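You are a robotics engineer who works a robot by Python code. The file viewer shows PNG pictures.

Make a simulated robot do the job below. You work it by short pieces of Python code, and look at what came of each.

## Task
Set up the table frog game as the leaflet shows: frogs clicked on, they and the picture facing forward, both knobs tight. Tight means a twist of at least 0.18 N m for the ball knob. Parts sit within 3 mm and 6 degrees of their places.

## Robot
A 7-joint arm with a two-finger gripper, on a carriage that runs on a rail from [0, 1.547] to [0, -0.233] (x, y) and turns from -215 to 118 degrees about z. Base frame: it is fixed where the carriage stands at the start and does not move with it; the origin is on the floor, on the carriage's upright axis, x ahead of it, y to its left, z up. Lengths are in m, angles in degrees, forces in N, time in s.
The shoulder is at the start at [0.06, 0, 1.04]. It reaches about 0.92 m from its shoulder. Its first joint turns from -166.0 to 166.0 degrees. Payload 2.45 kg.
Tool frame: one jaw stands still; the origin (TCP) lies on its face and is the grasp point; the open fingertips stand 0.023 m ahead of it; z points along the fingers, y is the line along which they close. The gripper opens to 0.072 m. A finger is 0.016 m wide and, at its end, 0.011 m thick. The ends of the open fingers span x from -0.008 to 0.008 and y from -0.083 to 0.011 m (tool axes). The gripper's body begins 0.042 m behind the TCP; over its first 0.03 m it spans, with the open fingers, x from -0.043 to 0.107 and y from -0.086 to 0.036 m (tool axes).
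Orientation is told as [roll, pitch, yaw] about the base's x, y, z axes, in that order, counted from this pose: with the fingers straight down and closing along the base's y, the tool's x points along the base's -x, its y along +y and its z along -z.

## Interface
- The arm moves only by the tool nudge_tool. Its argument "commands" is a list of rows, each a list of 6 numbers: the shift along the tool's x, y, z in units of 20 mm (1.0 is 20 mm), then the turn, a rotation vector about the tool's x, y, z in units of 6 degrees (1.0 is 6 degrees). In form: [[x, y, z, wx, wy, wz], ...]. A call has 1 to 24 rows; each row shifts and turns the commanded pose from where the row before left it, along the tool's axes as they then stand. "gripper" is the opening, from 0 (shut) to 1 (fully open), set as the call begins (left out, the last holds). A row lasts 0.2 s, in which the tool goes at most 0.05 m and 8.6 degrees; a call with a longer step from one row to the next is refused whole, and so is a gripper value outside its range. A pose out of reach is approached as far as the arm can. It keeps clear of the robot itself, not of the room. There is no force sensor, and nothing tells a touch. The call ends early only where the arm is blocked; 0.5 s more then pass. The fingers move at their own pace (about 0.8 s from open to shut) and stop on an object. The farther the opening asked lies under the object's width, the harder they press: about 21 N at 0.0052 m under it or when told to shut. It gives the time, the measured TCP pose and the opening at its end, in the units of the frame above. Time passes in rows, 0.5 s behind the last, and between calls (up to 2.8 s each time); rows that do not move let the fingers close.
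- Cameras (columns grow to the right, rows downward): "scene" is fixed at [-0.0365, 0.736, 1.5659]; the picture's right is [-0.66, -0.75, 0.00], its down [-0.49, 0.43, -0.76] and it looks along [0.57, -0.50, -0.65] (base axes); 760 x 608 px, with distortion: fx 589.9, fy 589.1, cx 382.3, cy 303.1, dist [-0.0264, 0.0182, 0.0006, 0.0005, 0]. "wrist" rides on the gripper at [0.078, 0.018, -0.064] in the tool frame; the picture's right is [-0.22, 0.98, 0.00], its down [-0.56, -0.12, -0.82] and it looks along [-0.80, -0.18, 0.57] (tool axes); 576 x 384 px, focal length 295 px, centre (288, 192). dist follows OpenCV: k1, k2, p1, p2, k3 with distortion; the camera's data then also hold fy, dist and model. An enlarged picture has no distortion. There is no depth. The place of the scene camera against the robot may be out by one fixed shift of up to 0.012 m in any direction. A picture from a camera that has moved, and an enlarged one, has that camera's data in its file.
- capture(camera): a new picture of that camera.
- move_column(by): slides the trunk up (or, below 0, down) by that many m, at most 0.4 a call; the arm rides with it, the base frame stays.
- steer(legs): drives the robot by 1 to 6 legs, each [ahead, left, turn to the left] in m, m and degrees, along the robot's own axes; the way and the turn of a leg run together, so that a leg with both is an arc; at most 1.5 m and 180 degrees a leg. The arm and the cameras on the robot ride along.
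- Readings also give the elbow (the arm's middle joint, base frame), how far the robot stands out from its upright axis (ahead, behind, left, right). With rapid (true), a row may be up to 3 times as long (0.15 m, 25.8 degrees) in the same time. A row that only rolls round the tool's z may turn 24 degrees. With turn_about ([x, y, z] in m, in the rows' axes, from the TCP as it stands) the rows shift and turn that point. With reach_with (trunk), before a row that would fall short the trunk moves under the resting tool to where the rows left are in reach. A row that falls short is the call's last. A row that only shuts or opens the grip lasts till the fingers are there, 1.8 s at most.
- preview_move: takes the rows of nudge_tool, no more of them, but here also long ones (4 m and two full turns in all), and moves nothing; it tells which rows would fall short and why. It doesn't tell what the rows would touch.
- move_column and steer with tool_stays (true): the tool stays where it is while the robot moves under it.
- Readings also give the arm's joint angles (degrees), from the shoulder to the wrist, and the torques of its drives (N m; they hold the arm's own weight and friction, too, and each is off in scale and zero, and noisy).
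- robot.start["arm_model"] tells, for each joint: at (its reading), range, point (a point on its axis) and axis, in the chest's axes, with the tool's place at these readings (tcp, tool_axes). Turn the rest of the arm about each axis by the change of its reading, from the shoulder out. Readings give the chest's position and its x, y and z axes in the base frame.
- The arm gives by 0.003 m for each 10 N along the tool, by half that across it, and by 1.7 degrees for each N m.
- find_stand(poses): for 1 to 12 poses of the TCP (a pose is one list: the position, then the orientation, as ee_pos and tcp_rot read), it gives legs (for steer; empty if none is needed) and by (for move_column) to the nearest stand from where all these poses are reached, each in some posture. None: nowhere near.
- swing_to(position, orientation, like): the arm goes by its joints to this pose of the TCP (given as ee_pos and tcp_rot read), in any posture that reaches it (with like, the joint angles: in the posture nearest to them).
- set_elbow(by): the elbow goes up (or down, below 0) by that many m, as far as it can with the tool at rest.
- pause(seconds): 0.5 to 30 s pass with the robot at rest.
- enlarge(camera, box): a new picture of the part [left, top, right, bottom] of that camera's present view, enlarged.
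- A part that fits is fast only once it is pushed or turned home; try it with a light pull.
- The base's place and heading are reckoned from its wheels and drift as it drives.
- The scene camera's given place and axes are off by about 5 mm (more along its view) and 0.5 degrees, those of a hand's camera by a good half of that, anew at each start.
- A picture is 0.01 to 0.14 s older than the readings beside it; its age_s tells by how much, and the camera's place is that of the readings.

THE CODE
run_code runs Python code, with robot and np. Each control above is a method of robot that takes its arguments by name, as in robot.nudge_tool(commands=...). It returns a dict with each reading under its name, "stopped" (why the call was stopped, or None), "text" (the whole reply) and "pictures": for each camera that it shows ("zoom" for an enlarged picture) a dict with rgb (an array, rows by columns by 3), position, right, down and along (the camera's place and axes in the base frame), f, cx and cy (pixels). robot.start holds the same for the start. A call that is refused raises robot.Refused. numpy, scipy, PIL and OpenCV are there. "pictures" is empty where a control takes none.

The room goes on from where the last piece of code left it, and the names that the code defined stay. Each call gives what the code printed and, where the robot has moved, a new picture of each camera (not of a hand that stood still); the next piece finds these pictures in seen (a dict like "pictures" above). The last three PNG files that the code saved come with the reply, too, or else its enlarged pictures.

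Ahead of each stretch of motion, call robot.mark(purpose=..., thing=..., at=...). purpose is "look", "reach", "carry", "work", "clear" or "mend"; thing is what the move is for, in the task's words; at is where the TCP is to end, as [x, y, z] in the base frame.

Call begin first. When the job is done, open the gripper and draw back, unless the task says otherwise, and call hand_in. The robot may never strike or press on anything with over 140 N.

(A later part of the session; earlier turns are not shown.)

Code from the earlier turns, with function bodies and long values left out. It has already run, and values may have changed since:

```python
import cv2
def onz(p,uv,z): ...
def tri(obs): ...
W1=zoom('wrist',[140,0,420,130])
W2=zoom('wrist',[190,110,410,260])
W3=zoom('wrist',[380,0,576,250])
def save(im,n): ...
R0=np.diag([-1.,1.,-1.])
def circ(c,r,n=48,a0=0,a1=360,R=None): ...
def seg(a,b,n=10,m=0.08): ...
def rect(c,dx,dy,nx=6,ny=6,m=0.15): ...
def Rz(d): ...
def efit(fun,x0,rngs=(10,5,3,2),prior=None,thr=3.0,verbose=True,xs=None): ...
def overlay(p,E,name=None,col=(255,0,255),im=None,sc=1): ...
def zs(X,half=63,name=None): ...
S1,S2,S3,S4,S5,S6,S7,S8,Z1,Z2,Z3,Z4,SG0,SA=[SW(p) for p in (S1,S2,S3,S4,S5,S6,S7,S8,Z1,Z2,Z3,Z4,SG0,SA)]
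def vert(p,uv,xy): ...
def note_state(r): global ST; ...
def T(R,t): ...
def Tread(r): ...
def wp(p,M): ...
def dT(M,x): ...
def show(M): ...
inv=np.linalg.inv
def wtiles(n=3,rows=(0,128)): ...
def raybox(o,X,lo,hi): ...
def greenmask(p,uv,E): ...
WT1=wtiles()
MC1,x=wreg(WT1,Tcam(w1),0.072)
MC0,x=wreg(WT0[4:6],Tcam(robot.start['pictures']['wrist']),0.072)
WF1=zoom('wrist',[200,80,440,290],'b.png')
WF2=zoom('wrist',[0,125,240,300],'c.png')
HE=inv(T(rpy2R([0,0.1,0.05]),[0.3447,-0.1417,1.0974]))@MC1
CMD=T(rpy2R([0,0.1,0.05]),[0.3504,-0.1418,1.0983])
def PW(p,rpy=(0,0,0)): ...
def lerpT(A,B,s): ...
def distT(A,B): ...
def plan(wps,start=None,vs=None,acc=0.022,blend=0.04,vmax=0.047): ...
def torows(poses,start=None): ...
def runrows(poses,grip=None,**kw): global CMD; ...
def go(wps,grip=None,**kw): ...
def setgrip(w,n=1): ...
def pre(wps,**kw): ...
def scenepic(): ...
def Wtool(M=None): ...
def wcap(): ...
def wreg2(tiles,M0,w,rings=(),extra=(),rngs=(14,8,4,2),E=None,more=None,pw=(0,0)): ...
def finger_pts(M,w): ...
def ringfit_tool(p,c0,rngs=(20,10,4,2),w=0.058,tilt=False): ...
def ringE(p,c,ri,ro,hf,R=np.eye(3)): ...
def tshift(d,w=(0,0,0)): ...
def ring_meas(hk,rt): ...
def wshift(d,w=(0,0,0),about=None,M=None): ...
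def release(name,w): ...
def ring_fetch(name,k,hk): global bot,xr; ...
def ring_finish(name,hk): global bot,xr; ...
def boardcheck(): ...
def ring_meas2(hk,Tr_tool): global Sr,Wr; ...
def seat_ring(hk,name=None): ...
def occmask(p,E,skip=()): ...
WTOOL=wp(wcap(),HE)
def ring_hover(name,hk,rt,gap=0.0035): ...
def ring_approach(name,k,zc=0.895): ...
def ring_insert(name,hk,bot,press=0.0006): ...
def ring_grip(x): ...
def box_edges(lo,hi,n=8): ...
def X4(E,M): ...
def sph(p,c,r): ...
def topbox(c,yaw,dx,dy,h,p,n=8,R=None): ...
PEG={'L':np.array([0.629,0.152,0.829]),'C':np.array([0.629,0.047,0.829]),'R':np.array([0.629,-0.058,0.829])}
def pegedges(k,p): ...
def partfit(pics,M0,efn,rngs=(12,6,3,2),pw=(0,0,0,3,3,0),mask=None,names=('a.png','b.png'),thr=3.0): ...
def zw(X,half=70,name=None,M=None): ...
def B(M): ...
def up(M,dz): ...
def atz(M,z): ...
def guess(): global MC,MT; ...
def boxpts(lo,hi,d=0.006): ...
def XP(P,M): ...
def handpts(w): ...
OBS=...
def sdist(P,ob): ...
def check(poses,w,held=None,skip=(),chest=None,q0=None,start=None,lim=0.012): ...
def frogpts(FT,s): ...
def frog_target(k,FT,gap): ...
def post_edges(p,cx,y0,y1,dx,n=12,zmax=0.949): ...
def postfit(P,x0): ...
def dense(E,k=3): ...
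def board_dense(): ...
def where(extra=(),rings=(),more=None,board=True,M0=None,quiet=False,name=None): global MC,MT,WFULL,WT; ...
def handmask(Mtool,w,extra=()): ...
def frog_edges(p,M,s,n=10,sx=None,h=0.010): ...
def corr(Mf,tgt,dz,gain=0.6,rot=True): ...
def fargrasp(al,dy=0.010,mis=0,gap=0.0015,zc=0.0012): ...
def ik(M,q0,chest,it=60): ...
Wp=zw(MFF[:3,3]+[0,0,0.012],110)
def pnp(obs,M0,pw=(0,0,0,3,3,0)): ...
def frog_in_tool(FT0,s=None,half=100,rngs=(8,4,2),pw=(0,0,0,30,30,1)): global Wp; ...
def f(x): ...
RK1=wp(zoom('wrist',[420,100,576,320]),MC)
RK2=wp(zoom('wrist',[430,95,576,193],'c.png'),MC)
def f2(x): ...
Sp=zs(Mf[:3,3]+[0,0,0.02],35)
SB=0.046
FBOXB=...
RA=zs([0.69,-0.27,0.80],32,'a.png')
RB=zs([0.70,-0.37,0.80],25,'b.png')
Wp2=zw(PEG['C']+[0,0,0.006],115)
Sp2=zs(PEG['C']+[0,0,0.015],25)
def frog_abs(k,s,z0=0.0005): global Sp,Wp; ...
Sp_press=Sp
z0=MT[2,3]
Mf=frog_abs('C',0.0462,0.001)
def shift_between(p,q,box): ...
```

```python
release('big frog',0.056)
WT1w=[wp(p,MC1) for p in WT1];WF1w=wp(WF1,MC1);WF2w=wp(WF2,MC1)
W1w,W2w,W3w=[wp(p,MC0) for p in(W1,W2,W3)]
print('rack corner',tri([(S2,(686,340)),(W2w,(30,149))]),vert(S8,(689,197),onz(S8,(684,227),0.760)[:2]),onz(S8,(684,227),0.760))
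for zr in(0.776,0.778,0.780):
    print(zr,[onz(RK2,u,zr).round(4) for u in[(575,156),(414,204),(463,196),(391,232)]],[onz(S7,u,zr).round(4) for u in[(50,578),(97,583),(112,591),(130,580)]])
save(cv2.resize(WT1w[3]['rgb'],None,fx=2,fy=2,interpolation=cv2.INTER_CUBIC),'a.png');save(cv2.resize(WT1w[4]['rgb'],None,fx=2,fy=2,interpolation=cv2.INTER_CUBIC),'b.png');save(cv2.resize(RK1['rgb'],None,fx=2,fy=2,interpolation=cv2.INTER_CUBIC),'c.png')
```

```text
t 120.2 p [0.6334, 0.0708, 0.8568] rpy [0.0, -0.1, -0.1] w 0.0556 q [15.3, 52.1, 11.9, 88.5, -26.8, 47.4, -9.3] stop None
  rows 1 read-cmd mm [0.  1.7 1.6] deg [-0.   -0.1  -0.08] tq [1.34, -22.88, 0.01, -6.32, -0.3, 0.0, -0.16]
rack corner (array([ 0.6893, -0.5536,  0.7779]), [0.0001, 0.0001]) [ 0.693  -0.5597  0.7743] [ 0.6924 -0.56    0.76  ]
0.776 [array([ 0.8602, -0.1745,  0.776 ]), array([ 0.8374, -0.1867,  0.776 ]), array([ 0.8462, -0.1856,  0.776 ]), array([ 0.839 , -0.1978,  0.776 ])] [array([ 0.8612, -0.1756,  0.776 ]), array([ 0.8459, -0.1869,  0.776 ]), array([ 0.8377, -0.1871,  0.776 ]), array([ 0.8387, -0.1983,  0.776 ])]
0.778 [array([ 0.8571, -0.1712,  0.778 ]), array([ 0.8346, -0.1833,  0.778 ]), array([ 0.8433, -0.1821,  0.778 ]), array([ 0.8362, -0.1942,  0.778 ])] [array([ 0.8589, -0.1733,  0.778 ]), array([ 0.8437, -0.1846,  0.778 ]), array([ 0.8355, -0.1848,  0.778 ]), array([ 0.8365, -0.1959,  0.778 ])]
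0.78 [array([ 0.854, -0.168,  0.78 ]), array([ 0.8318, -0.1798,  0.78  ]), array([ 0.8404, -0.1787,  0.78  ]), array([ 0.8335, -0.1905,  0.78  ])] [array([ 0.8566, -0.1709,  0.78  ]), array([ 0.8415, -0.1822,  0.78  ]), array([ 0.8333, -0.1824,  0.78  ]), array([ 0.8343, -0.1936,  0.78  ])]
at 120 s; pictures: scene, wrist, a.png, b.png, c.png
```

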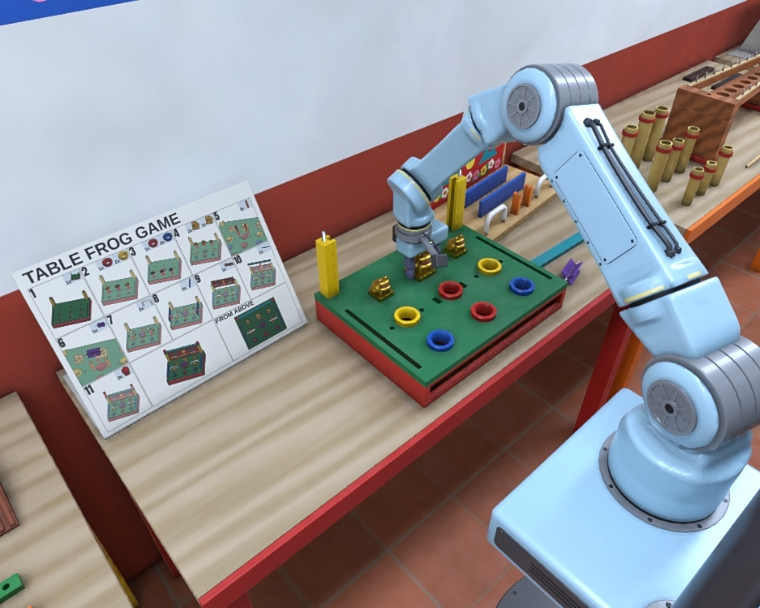

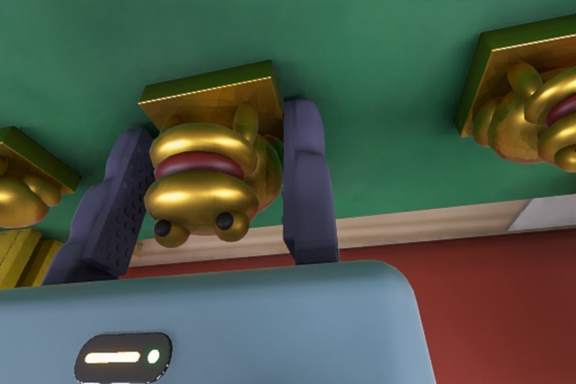

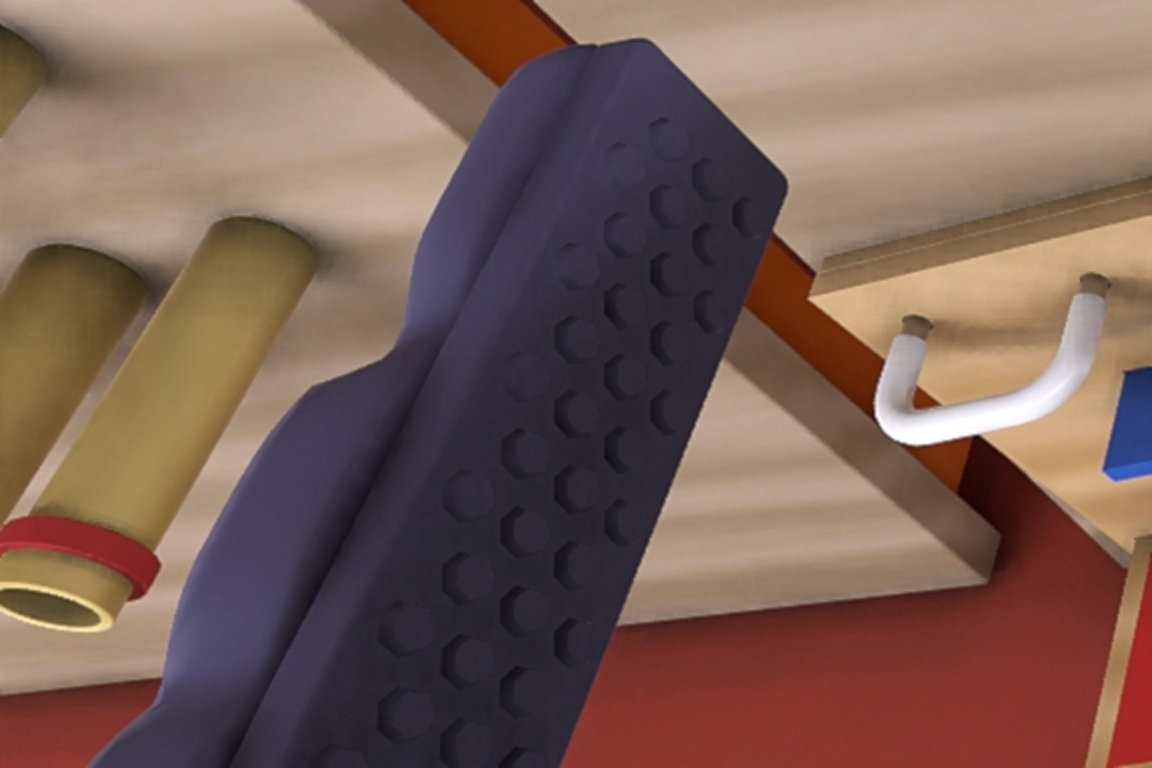

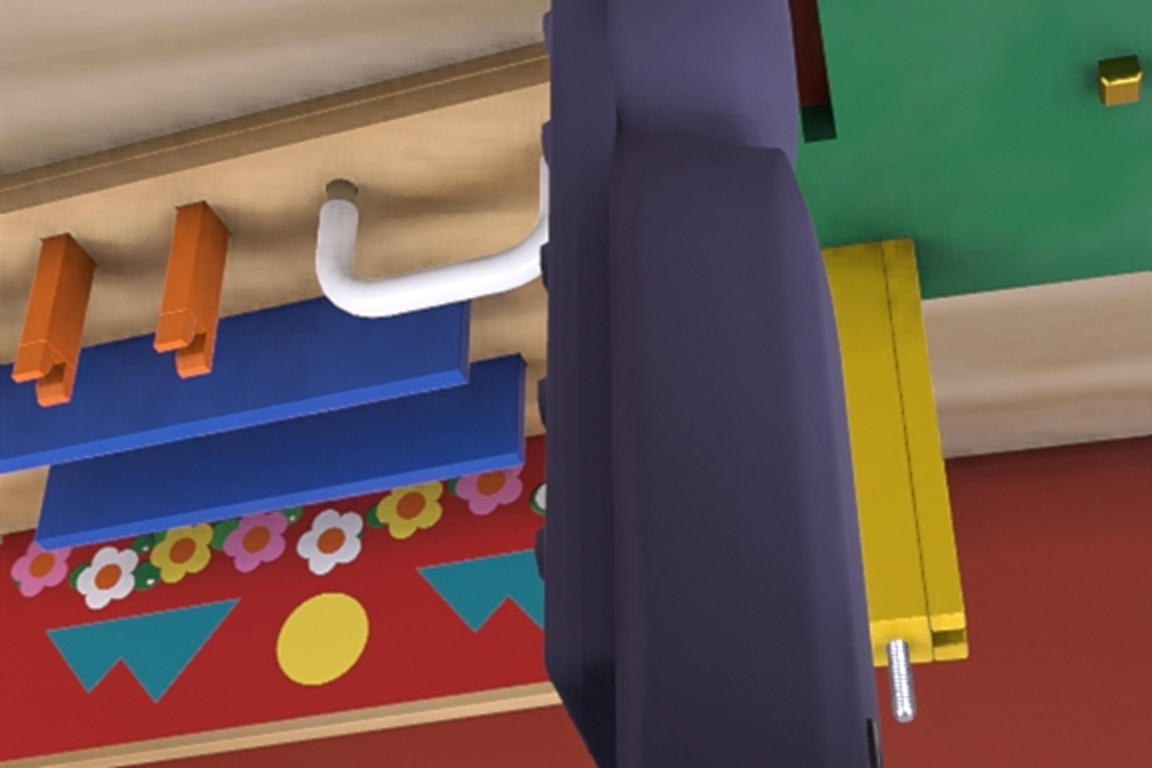

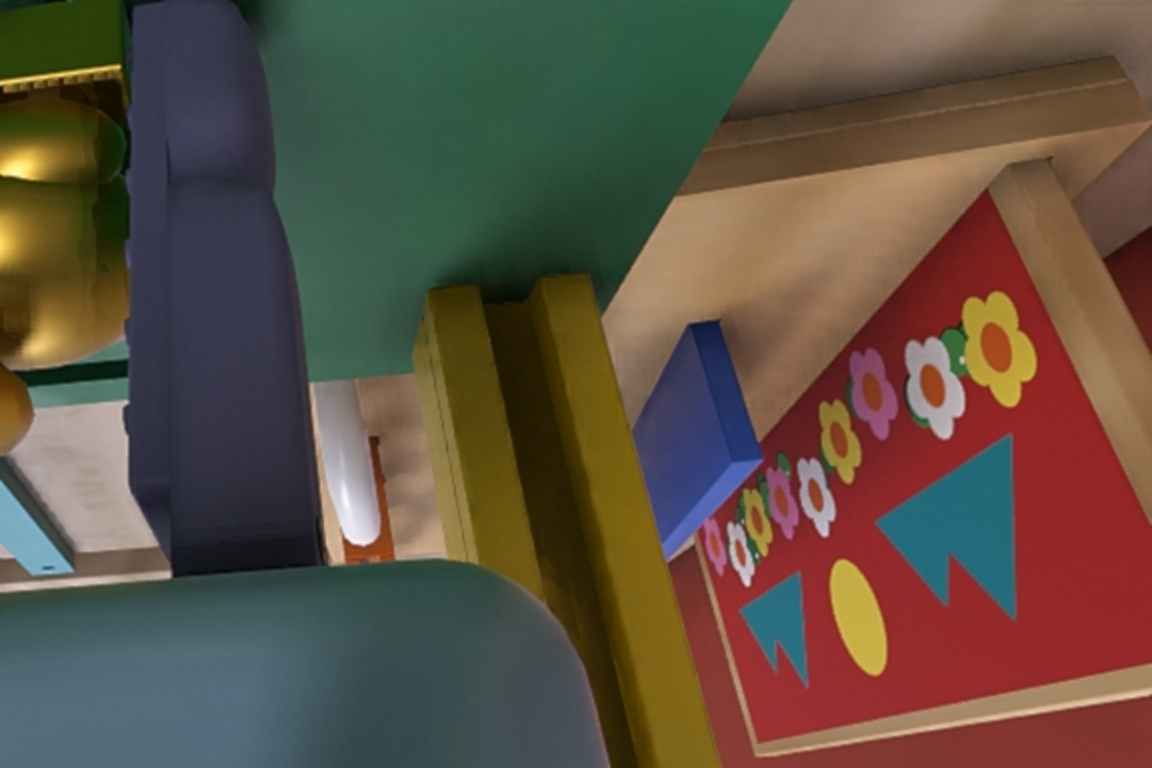

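```python
ZK=0.776
def ang(a,b): d=b-a;return np.degrees(np.arctan2(d[1],d[0]))
for nm,us in[('o1',[(240,486),(340,526),(379,501)]),('o2',[(410,362),(509,402),(546,377)])]:
    c=[onz(RB,u,ZK) for u in us];print(nm,(c[0]+c[2])/2,np.linalg.norm(c[0]-c[1]),np.linalg.norm(c[2]-c[1]),ang(c[1],c[0]))
fl=onz(RB,(340,524),ZK);print('shoulder',vert(RB,(380,283),fl[:2]),'top',vert(RB,(388,219),fl[:2]))
zo=vert(RB,(380,283),fl[:2])[2]
print([onz(RB,u,zo).round(4) for u in[(286,247),(312,255),(351,271),(380,283),(411,263)]])
print('o1 top tri',tri([(RB,(422,196)),(WT1w[4],(154/2,343/2))]),tri([(RB,(294,180)),(WT1w[4],(211/2,373/2))]))
H=[onz(RA,(253,508),ZK),onz(RA,(464,353),ZK),onz(S8,(512,268),ZK),onz(S8,(606,200),ZK)];print(np.array(H),ang(H[3],H[0]),np.linalg.norm(H[0]-H[1]),np.linalg.norm(H[2]-H[3]))
print('hoop sleeve end',vert(RA,(470,318),H[1][:2]), 'hoop top',tri([(RA,(385,210)),(WT1w[4],(440/2,282/2))]))
b0=onz(RA,(194,311),ZK);zb=vert(RA,(217,125),b0[:2])[2];print('blue1',b0,zb,[onz(RA,u,zb).round(4) for u in[(217,125),(185,111)]],[onz(S8,u,zb).round(4) for u in[(449,116),(431,109)]],'blue2',[onz(S8,u,zb).round(4) for u in[(336,73),(319,67)]],[onz(RK1,(u[0]/2,u[1]/2),zb).round(4) for u in[(733,463),(762,459)]])
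p0=onz(S7,(112,591),ZK);zp=vert(S7,(127,335),p0[:2])[2];print('pic',zp,[onz(S7,u,zp).round(4) for u in[(110,325),(127,335),(622,48),(606,42)]],onz(S7,(589,289),ZK))
print('rack',onz(S8,(689,197),ZK),onz(S7,(50,578),ZK),onz(W2w,(490,42),ZK))
print('bar',tri([(S1,(444.5,58)),(W1w,(40,209))]),[onz(W1w,u,0.772).round(4) for u in[(515,126),(539,104),(536,138),(16,199),(31,225)]])
print('knobs',tri([(S1,(442,201)),(W1w,(126,118))]))
save(cv2.resize(WT1w[0]['rgb'],None,fx=2,fy=2,interpolation=cv2.INTER_CUBIC),'a.png');save(cv2.resize(WT1w[1]['rgb'],None,fx=2,fy=2,interpolation=cv2.INTER_CUBIC),'b.png')
```

```text
o1 [ 0.693  -0.3489  0.776 ] 0.01904309360482542 0.010898783251834668 7.613309609457792
o2 [ 0.6989 -0.401   0.776 ] 0.01929408772658942 0.011091973153665065 6.2633715170395154
shoulder [ 0.6837 -0.3451  0.8214] top [ 0.6841 -0.3449  0.8331]
[array([ 0.7011, -0.3428,  0.8214]), array([ 0.6966, -0.3439,  0.8214]), array([ 0.6892, -0.3446,  0.8214]), array([ 0.6837, -0.3451,  0.8214]), array([ 0.6843, -0.3538,  0.8214])]
o1 top tri (array([ 0.6836, -0.3529,  0.8338]), [0.0005, 0.0005]) (array([ 0.6997, -0.34  ,  0.8355]), [0.0002, 0.0002])
[[ 0.6791 -0.2226  0.776 ]
 [ 0.6876 -0.2986  0.776 ]
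 [ 0.7054 -0.4534  0.776 ]
 [ 0.7134 -0.5287  0.776 ]] 96.408166216282 0.0764960701169873 0.07572519431831765
hoop sleeve end [ 0.6875 -0.2987  0.7845] hoop top (array([ 0.6829, -0.259 ,  0.8269]), [0.0015, 0.0015])
blue1 [ 0.7356 -0.2693  0.776 ] 0.820594858880454 [array([ 0.7356, -0.2693,  0.8206]), array([ 0.7436, -0.2687,  0.8206])] [array([ 0.7567, -0.4665,  0.8206]), array([ 0.7654, -0.4658,  0.8206])] blue2 [array([ 0.8122, -0.4613,  0.8206]), array([ 0.8204, -0.4602,  0.8206])] [array([ 0.7904, -0.2633,  0.8206]), array([ 0.7977, -0.2616,  0.8206])]
pic 0.888767156543027 [array([ 0.8472, -0.1883,  0.8888]), array([ 0.8373, -0.1875,  0.8888]), array([ 0.8762, -0.5276,  0.8888]), array([ 0.8847, -0.5273,  0.8888])] [ 0.8747 -0.5264  0.776 ]
rack [ 0.6914 -0.557   0.776 ] [ 0.8612 -0.1756  0.776 ] [ 0.653  -0.1964  0.776 ]
bar (array([ 0.527 , -0.544 ,  0.7704]), [0.0005, 0.0005]) [array([ 0.5336, -0.1837,  0.772 ]), array([ 0.5207, -0.169 ,  0.772 ]), array([ 0.5461, -0.1687,  0.772 ]), array([ 0.513 , -0.5555,  0.772 ]), array([ 0.5379, -0.5587,  0.772 ])]
knobs (array([ 0.4663, -0.4392,  0.78  ]), [0.0002, 0.0002])
at 120 s; pictures: a.png, b.png
```

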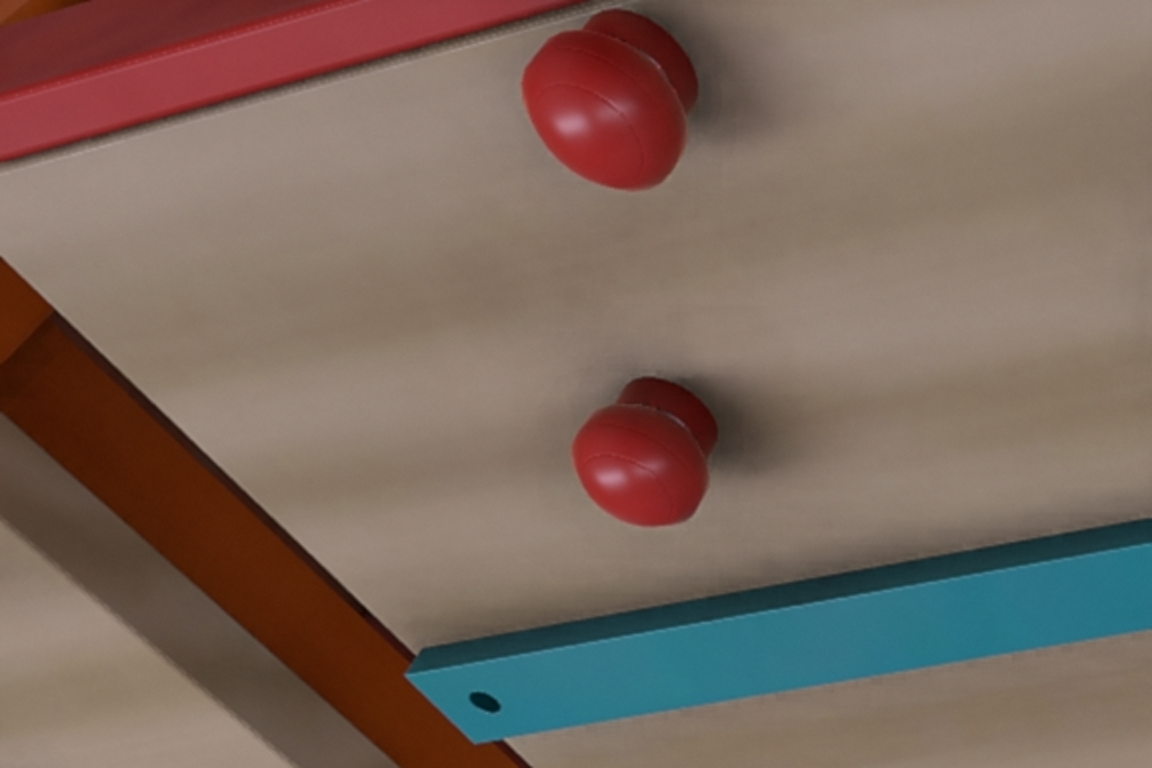

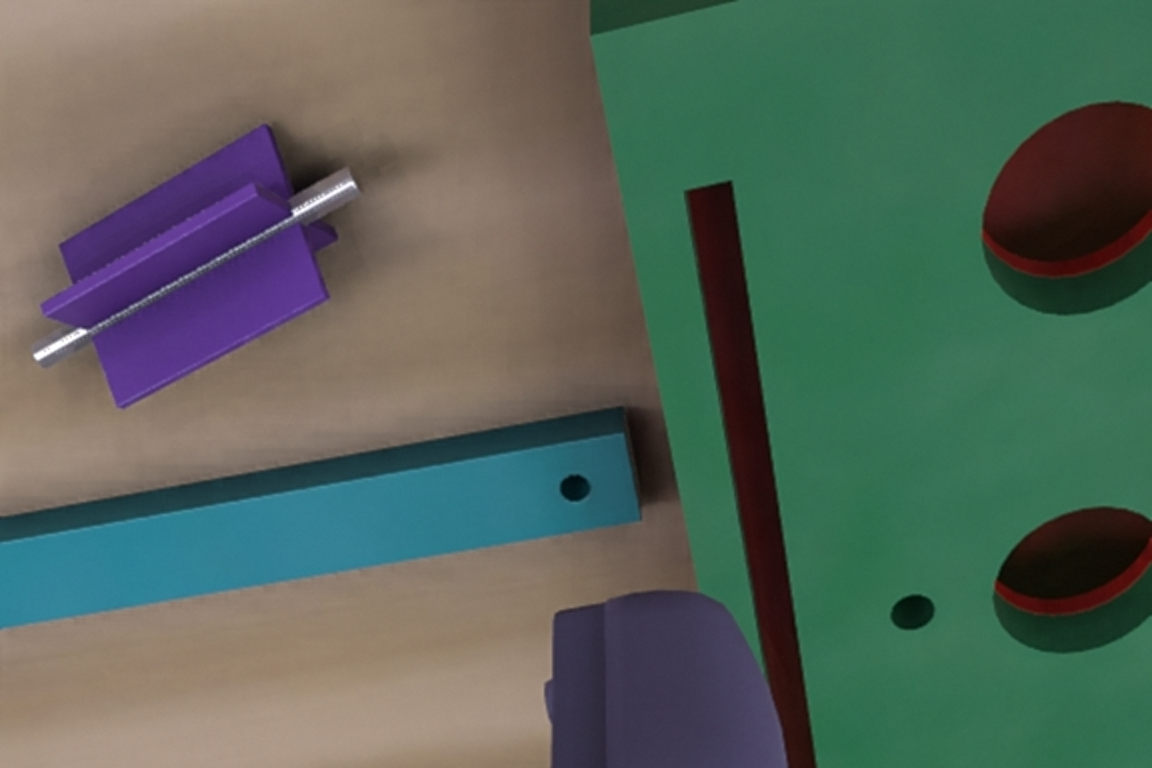

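```python
MK=T(Rz(6.4),[0.696,-0.375,0])
def rk(lo,hi): return (MK,lo,hi)
OBS.update(rack=rk([-0.026,-0.182,0.76],[0.187,0.182,0.776]),o1=rk([-.009,0.021,0.776],[.009,0.031,0.835]),o2=rk([-.009,-0.031,0.776],[.009,-0.021,0.835]),
 hoop1=rk([-.006,0.071,0.776],[.006,0.160,0.833]),hoop2=rk([-.006,-0.161,0.776],[.006,-0.072,0.833]),
 blue1=rk([.051,-0.10,0.776],[.059,0.10,0.821]),blue2=rk([.106,-0.10,0.776],[.114,0.10,0.821]),pic=rk([.161,-0.171,0.776],[.171,0.171,0.889]),
 bar=(T(Rz(-1),[0.530,-0.364,0]),[-.014,-.195,0.76],[.014,.195,0.771]),knob1=(np.eye(4),[0.453,-0.452,0.76],[0.479,-0.426,0.793]),knob2=(np.eye(4),[0.38,-0.40,0.76],[0.41,-0.37,0.793]))
print(XP(np.array(H),inv(MK)))
robot.mark(purpose='clear',thing='big frog',at=[0.615,0.073,0.935])
A=PW([0.612,0.074,0.935])
ps=plan([wshift([0,0.003,0.002]),wshift([0,0.003,0.06]),A],blend=[0.002,0.02]);check(ps[1:],0.0556,start=ps[0])
runrows(ps)
where()
dev0=MT[:3,3]-Wtool()[:3,3];rd0=Tread(ST)[:3,3]-MT[:3,3]
robot.mark(purpose='reach',thing='spinner post',at=[0.617,-0.308,0.935])
r=note_state(robot.steer(legs=[[0,-0.382,0]]));print(r['text'])
```

```text
[[ 0.0002  0.1533  0.776 ]
 [ 0.0002  0.0768  0.776 ]
 [ 0.0006 -0.079   0.776 ]
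 [ 0.0002 -0.1547  0.776 ]]
4 rows; ik err 0.0000 q end [ 15.  43.  12.  92. -25.  54. -13.] min q4 88 min|q6| 50 q7 range -13.0 -11.0
  close: [(('fix', 'frogC'), np.float64(2.1), 0), (('mov', 'frogC'), np.float64(7.2), 2)]
t 121.7 p [0.6168, 0.0736, 0.9357] rpy [-0.1, -0.1, -0.1] w 0.0556 q [16.0, 42.9, 12.8, 91.6, -26.6, 54.6, -12.5] stop None
  rows 5 read-cmd mm [ 0.  -0.4  0.7] deg [-0.1 -0.1 -0.1] tq [-0.52, -20.23, 1.48, -6.29, 0.04, 0.14, -0.12]
n 223 rms 0.33
tool W [611.08  73.77 935.24  -0.15   0.01  -0.04] true-cmd [-0.92 -0.23  0.24] [-0.15  0.01 -0.04] sd [0.03 0.02 0.03 0.01 0.02 0.01]
t 124.2 p [0.6178, -0.3051, 0.9366] rpy [-0.1, -0.1, -0.1] w 0.0556 q [16.0, 42.9, 12.8, 91.5, -26.6, 54.6, -12.6] stop None
clock: 124.2
ee_pos: [0.6178, -0.3051, 0.9366]
tcp_rot: [-0.1, -0.1, -0.1]
grip_width: 0.0556
joint angles: [16.0, 42.9, 12.8, 91.5, -26.6, 54.6, -12.6]
joint torques: [-0.52, -20.46, 1.54, -6.22, 0.02, 0.04, -0.14]
elbow: [0.3539, -0.3062, 1.3107]
trunk travel left (down, up): [-0.523, 0.067]
robot x, y, heading: [0.001, -0.2318, 0.1]
stands out: [0.67, 0.228, 1.987, 0.218]
chest position: [-0.0006, -0.2297, 1.04]
chest axes: [[1.0, 0.0014, 0.0], [-0.0014, 1.0, 0.0], [0.0, 0.0, 1.0]]
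at 124 s; pictures: scene, wrist, 642_zoom.png, 643_zoom.png, 644_zoom.png
```

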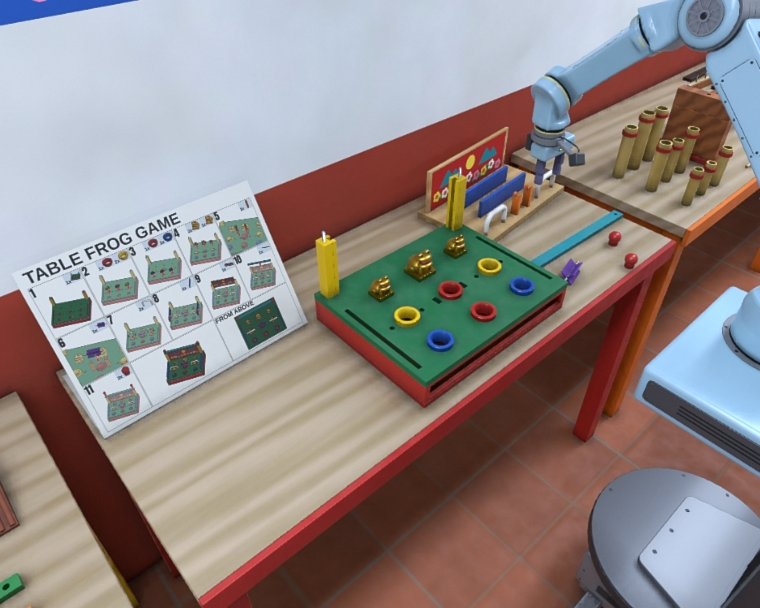

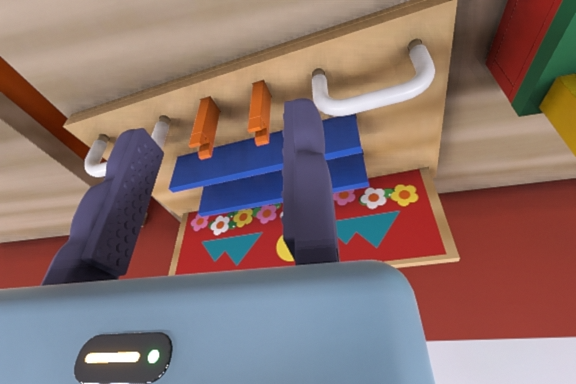

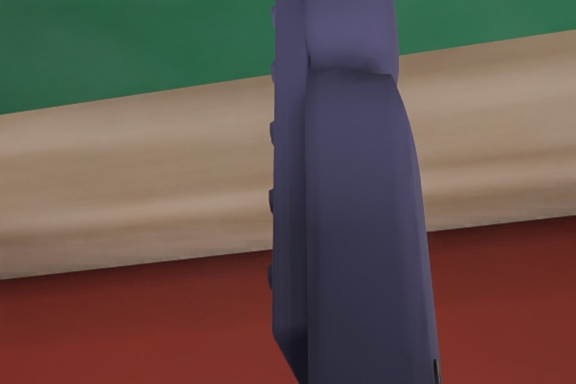

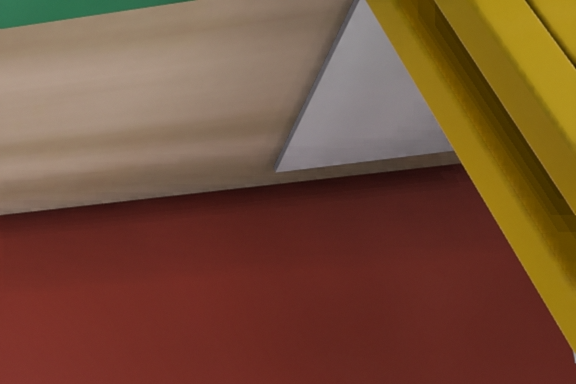

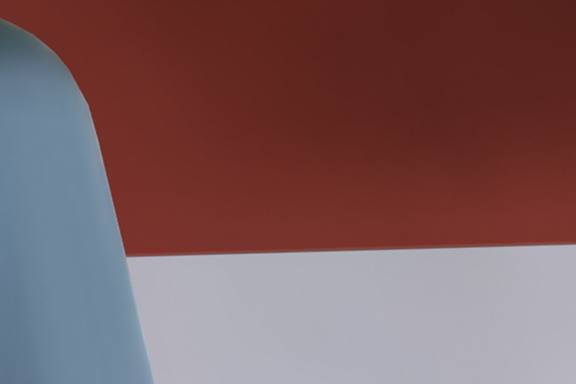

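```python
CMD[1,3]+=-0.3787;BASEN=2
def boxvis(p,M,lo,hi,n=10,skipbottom=False,inner=True):
    """edges of a box seen from p: silhouette edges and (inner) edges between two visible faces"""
    lo=np.array(lo,float);hi=np.array(hi,float);d=XP(p['position'][None],inv(M))[0];E=[]
    vis=lambda ax,s:(d[ax]>hi[ax]) if s else (d[ax]<lo[ax])
    for ax in range(3):
        o=[i for i in range(3) if i!=ax]
        for a in(0,1):
            for b in(0,1):
                v=int(vis(o[0],a))+int(vis(o[1],b))
                if v==0 or (v==2 and not inner): continue
                if skipbottom and ax!=2 and b==0: continue
                P=lo.copy();P[o[0]]=(lo,hi)[a][o[0]];P[o[1]]=(lo,hi)[b][o[1]];Q=P.copy();Q[ax]=hi[ax]
                L=hi[ax]-lo[ax];E.append(seg(P,Q,int(np.clip(L/0.004,3,n)),min(0.25,0.0015/L)))
    return np.vstack(E)
def rackE(p,x,part=None):
    M=T(Rz(x[2]),[x[0],x[1],0]);zk,xf_,xb_,yh,b1,b2,zb,px,zp,yb1,yb2,yp,pl=x[3:16]
    D={'rack':np.vstack([seg([xf_,-yh,zk],[xf_,yh,zk],40,0.02),seg([xf_,yh,zk],[xb_,yh,zk],20,0.02),seg([xf_,-yh,zk],[xb_,-yh,zk],20,0.02)]),
       'blue1':rect([b1,yb1,zb],0.008,0.199,3,30,0.1),'blue2':rect([b2,yb2,zb],0.008,0.199,3,30,0.1),
       'pic':np.vstack([seg([px+.0045,yp-pl/2,zp],[px+.0045,yp+pl/2,zp],30),seg([px+.0045,yp+pl/2,0.80],[px+.0045,yp+pl/2,zp],15),seg([px-.0045,yp-pl/2,0.80],[px-.0045,yp-pl/2,zp],15)]),
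       'holes':np.vstack([circ([0,y,zk],0.005,12,100,260) for y in(0.154,0.078,-0.078,-0.154)])}
    return X4(np.vstack([v for k,v in D.items() if part is None or k in part]),M)
RS=[zs(XP(np.array([[X,Y,0.80]]),MK)[0],50) for X,Y in((0.02,0.12),(0.02,-0.1),(0.14,0.12),(0.14,-0.1))]
WFULL=wcap();WT=wtiles();M0=guess()
xk0=np.array([0.696,-0.375,6.4,0.776,-0.025,0.187,0.181,0.055,0.110,0.8206,0.166,0.8888,0,0,0,0.342])
corner=np.vstack([seg([0.719,-0.153,0.765],[0.719,-0.153,0.828],14),seg([0.62,-0.153,0.829],[0.719,-0.153,0.829],25),seg([0.62,-0.153,0.815],[0.719,-0.153,0.815],25),seg([0.719,-0.153,0.829],[0.719,-0.14,0.829],4),seg([0.7127,-0.1439,0.832],[0.7127,-0.1439,0.88],10),seg([0.687,-0.144,0.829],[0.7127,-0.144,0.829],8)])
hm=handmask(M0,0.0556)
def mk(wt):
    def f(x):
        M=dT(M0,x[16:22])@HE
        return [(p,rackE(p,x),lambda p,uv,E:occmask(p,E)&hm(p,uv,E)) for p in RS]+[(wp(p,M),np.vstack([rackE(p,x),corner]),hm) for p in wt]
    return f
pr=lambda x:np.r_[(x[:16]-xk0)*np.r_[100,100,1,[300]*13],x[16:19]*100,x[19:22]*8]
x=efit(mk([WFULL]),np.r_[xk0,np.zeros(6)],rngs=(7,5,3),prior=pr)
x=efit(mk(WT),x,rngs=(6,3,2),prior=pr);print(x,efit.sd,sep='\n')
XK=x[:16];MT=dT(M0,x[16:]);MC=MT@HE;print(show(MT),(MT[:3,3]-Wtool()[:3,3])*1000,'before drive',dev0*1000)
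overlay(wp(WFULL,MC),np.vstack([rackE(None,XK),corner]),'a.png',sc=2)
overlay(RS[1],np.vstack([rackE(None,XK),finger_pts(MT,0.0556)]),'b.png');overlay(RS[2],rackE(None,XK),'c.png')
```

```text
n 937 rms 0.37
n 889 rms 0.32
[ 0.6949 -0.3728  6.3463  0.7772 -0.0249  0.187   0.1812  0.0539  0.1088  0.8226  0.1628  0.8922  0.0014  0.0013  0.0033  0.338  -0.0006 -0.0006  0.0002
 -0.0326  0.1044  0.0825]
[0.     0.     0.0059 0.     0.     0.0011 0.     0.0001 0.0001 0.     0.     0.     0.0001 0.0001 0.0001 0.0001 0.0001 0.0001 0.0001 0.015  0.0204 0.0115]
[ 611.72 -305.4   935.72   -0.13    0.     -0.02] [-0.2837 -0.7027  0.7203] before drive [-0.922  -0.2329  0.2374]
at 124 s; pictures: a.png, b.png, c.png
```

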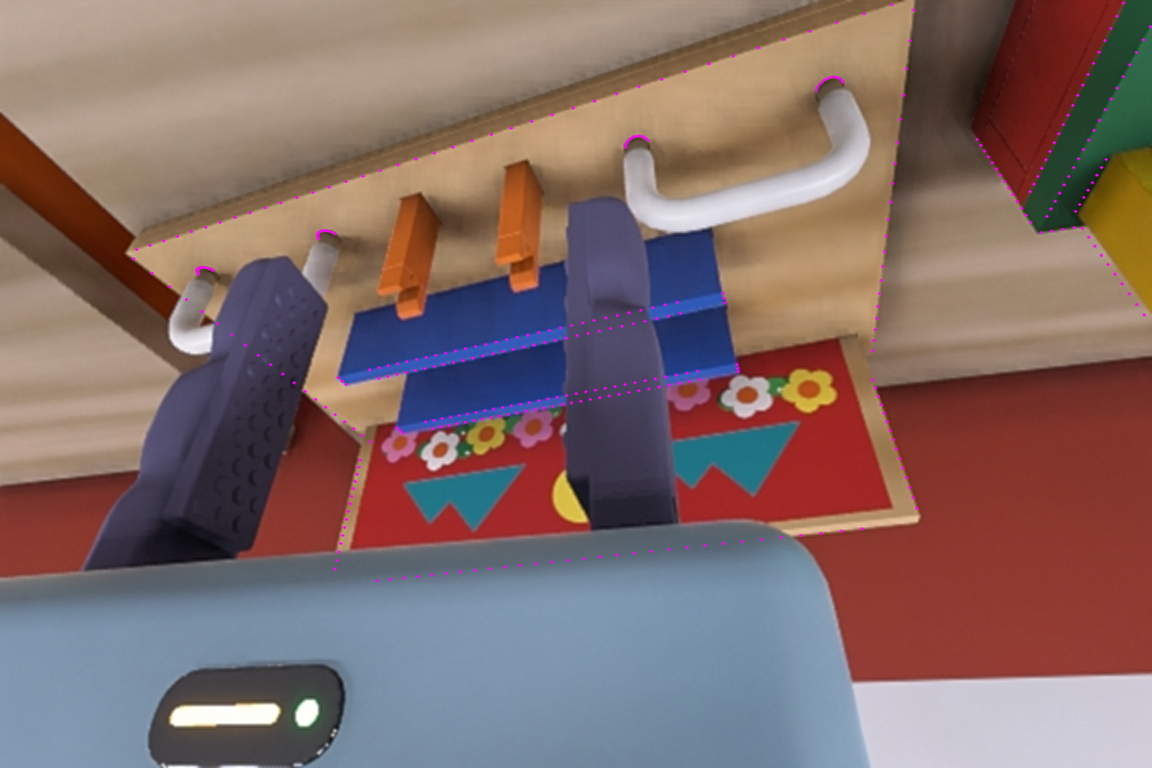

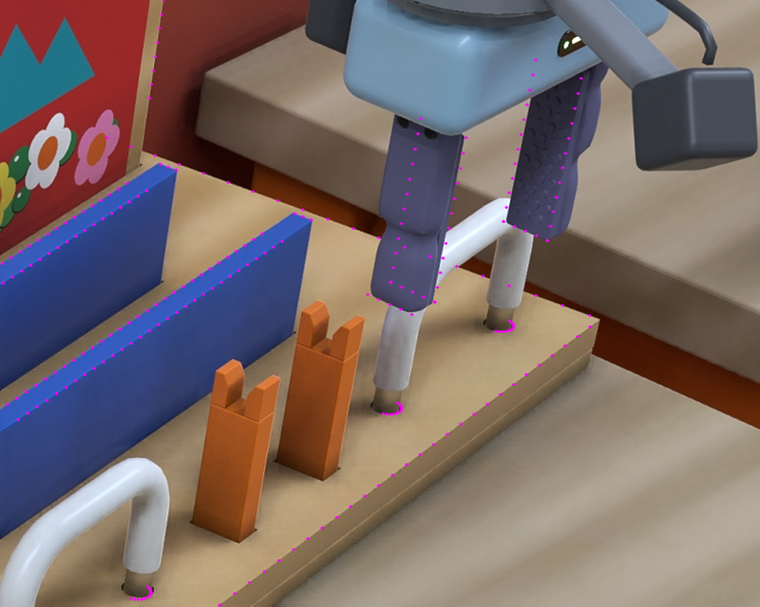

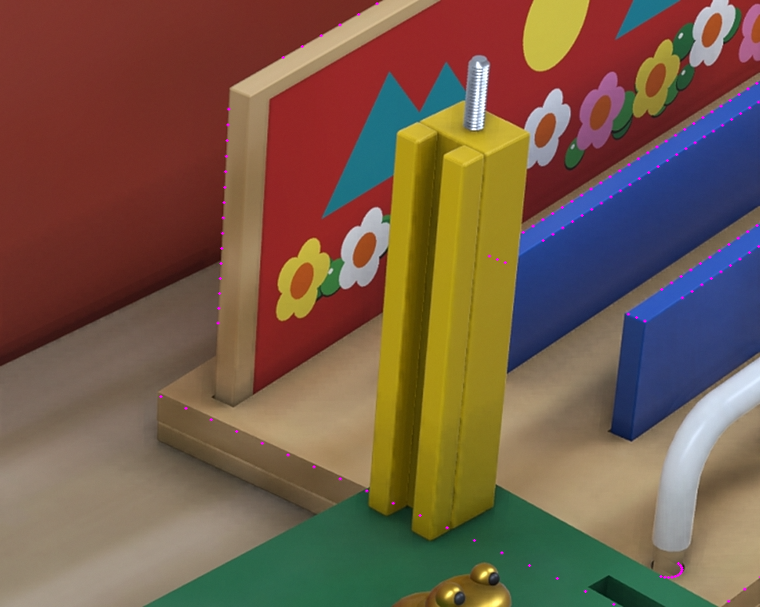

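```python
MK=T(Rz(XK[2]),[XK[0],XK[1],0]);ZK=XK[3]
OBS.update(rack=rk([-0.025,-0.182,0.76],[0.187,0.182,ZK]),o1=rk([-.009,0.021,0.776],[.009,0.031,0.836]),o2=rk([-.009,-0.031,0.776],[.009,-0.021,0.836]),
 hoop1=rk([-.006,0.072,0.776],[.006,0.160,0.833]),hoop2=rk([-.006,-0.160,0.776],[.006,-0.072,0.833]),
 blue1=rk([.050,-0.099,0.776],[.058,0.101,0.823]),blue2=rk([.105,-0.099,0.776],[.113,0.101,0.823]),pic=rk([.158,-0.167,0.776],[.168,0.173,0.892]))
Wo=zw(XP(np.array([[0,0,0.81]]),MK)[0],62,'a.png')
def opost_edges(p,M,d=(0.018,0.010,0.068),zlo=0.0,bottom=True,top=True):
    dx,dy,L=d;c=XP(p['position'][None],inv(M))[0];hx,hy=dx/2,dy/2;E=[]
    vis={(0,1):c[0]>hx,(0,-1):c[0]<-hx,(1,1):c[1]>hy,(1,-1):c[1]<-hy}
    for sx in(1,-1):
        for sy in(1,-1):
            if vis[0,sx]!=vis[1,sy]: E.append(seg([sx*(hx-.0001),sy*(hy-.0001),zlo+0.001],[sx*(hx-.0001),sy*(hy-.0001),L-0.002],30,0))
    if bottom:
        for s in(1,-1):
            if vis[0,s]: E.append(seg([s*hx,-hy,0],[s*hx,hy,0],8,0.15))
            if vis[1,s]: E.append(seg([-hx,s*hy,0],[hx,s*hy,0],12,0.1))
    if top:
        s=-1 if c[0]>0 else 1;E.append(seg([s*hx,-hy,L],[s*hx,hy,L],6,0.2))
    return np.vstack(E)
OP=[]
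for y in(0.026,-0.026):
    Mo=MK@T(np.eye(3),[0,y,0.767])
    def f(x): return [(p,X4(opost_edges(p,Mo,x[6:9],zlo=0.012,bottom=False),dT(Mo,x))) for p in(RB,Wo)]
    x=efit(f,[0,0,0,0,0,0,0.018,0.010,0.068],rngs=(10,5,3,2),prior=lambda x:np.r_[x[2]*1e5,x[3:6]*[1,1,3]]);print(x,efit.sd);OP.append(dT(Mo,x))
overlay(RB,f(x)[0][1],'b.png');overlay(Wo,f(x)[1][1],'a.png')
```

```text
n 132 rms 0.36
[-0.0002  0.0003  0.     -0.2558 -0.2095 -0.0089  0.0179  0.0102  0.0683] [0.     0.     0.     0.0641 0.0648 0.1189 0.     0.0001 0.0001]
n 132 rms 0.34
[-0.0005  0.0007  0.      0.025  -0.0181 -0.0047  0.0182  0.0096  0.0678] [0.0001 0.0001 0.     0.0944 0.0856 0.1139 0.     0.0001 0.0001]
at 124 s; pictures: b.png, a.png
```

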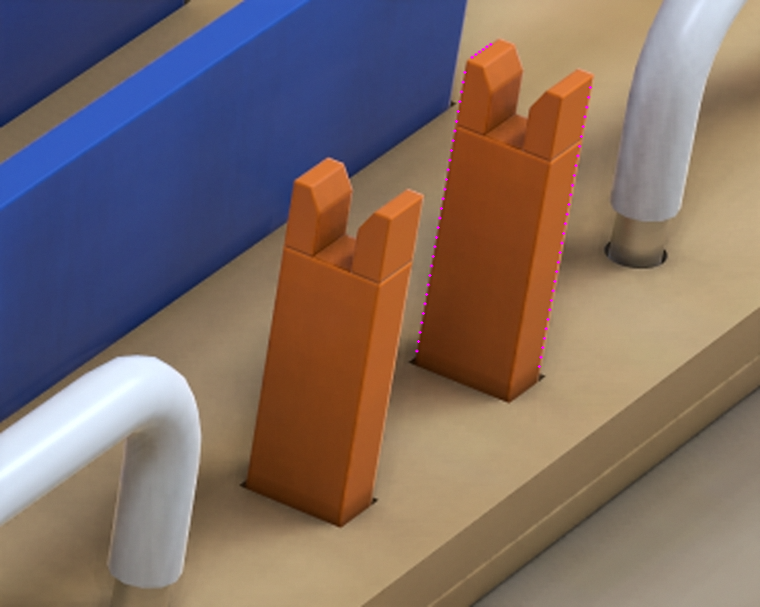

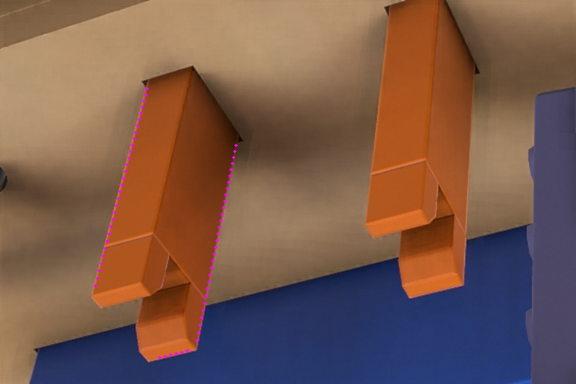

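```python
ODIM=(0.018,0.010,0.068)
def rackmarks(parts): return rackE(None,XK,parts)
def op_approach(i,pre=()):
    Mo=T(Rz(XK[2]),OP[i][:3,3]);G=B(Mo@T(R0,[0,0.005+0.0035,0.064+0.012]))
    ps=plan(list(pre)+[up(G,0.045),G],blend=[0.002,0.03,0.03][-1-len(pre):] if pre else 0.03,vs=[None]*(len(pre)+1)+[0.02])
    d=check(ps[1:],0.022,start=ps[0],lim=0.01);assert d>0.002
    robot.mark(purpose='reach',thing='spinner post',at=list(up(G,-0.012)[:3,3]))
    runrows(ps,0.022)
    return op_see(Mo)
def op_see(Mo,rngs=(14,7,3,2)):
    global Wp
    guess();Wp=zw(Mo[:3,3]+[0,0,0.04],85)
    M=partfit([Wp],Mo,lambda p,M:opost_edges(p,M,ODIM,zlo=0.012,bottom=False),rngs=rngs,pw=(150,150,400,5,5,5),mask=handmask(MT,ST['grip_width']))
    PT_=inv(MT)@M;print('in tool',(PT_[:3,3]*1000).round(2));return PT_
OT=op_approach(0)
Sp=zs(OP[0][:3,3]+[0,0,0.055],35);overlay(Sp,finger_pts(MT,ST['grip_width']),'b.png')
```

```text
5 rows; ik err 0.0000 q end [ 15.  61.  11.  69. -28.  59. -24.] min q4 69 min|q6| 58 q7 range -25.0 -18.0
  close: [(('fix', 'o1'), np.float64(3.8), 3), (('mov', 'o1'), np.float64(8.0), 3)]
t 126.6 p [0.6964, -0.3371, 0.8424] rpy [-0.3, 0.0, 6.1] w 0.0216 q [15.7, 61.3, 12.1, 69.6, -30.0, 58.8, -22.4] stop None
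  rows 6 read-cmd mm [ 0.7  1.1 -0.6] deg [-0.3  -0.03 -0.25] tq [-0.76, -24.41, 1.44, -6.4, 0.03, -0.02, -0.08]
n 38 rms 0.19
part [ 690.04 -345.51  767.  ] [ 0.04 -0.02  6.35] moved [-1.79  1.13 -0.    0.04 -0.01  0.  ] sd [0.12 0.03 0.75 0.03 0.06 0.06]
in tool [ 1.87 -7.09 75.86]
at 127 s; pictures: scene, wrist, a.png, b.png
```

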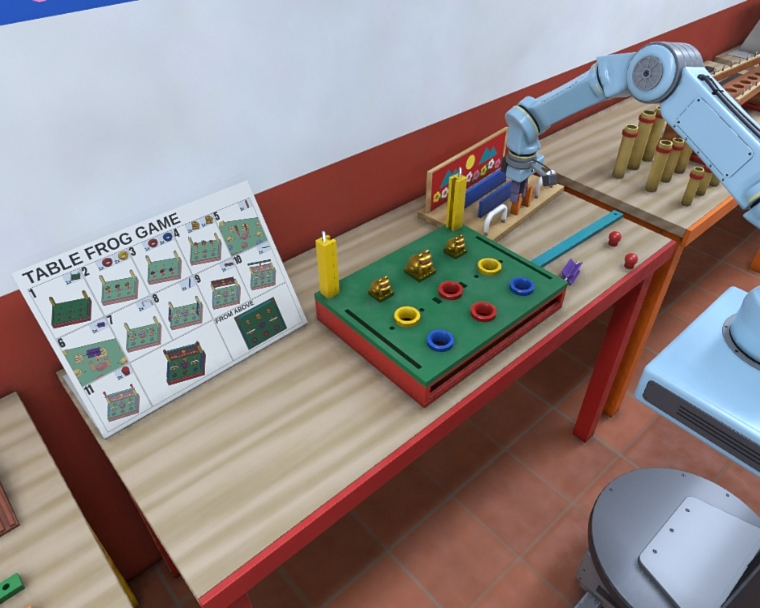

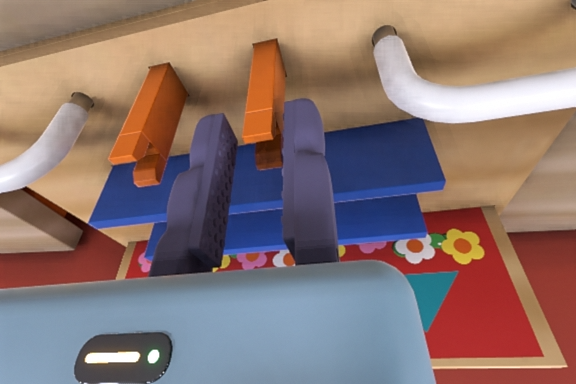

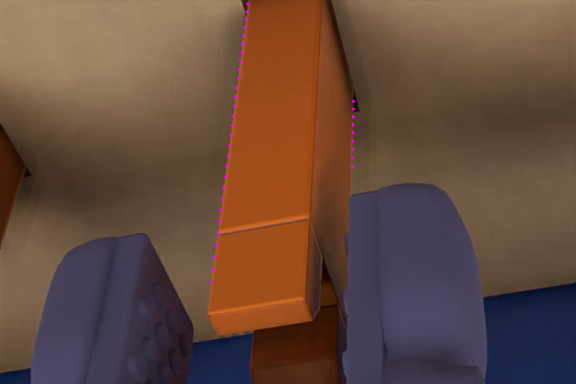

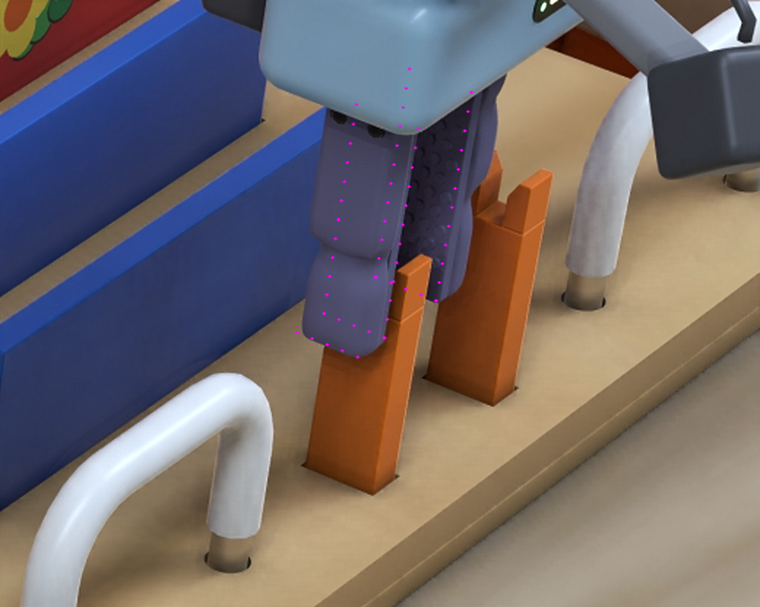

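```python
def whererack(parts,more=(),extra=(),name=None):
    E=np.vstack([rackmarks(parts)]+list(more))
    return where(extra=extra,board=False,more=E,name=name)
q0=wp(WTOOL,MC)
whererack(('holes','blue1','blue2','pic','rack'),[X4(opost_edges(q0,Mo,ODIM,zlo=0.012,bottom=False),Mo) for Mo in OP],name='a.png')
OT=inv(MT)@OP[0];print((OT[:3,3]*1000).round(2))
```

```text
n 198 rms 0.46
tool W [ 691.42 -338.2   841.85   -0.41    0.17    6.16] true-cmd [ 0.53 -0.02 -1.15] [-0.42  0.12 -0.18] sd [0.02 0.02 0.03 0.01 0.02 0.01]
[ 0.28 -7.9  74.91]
at 127 s; pictures: a.png
```

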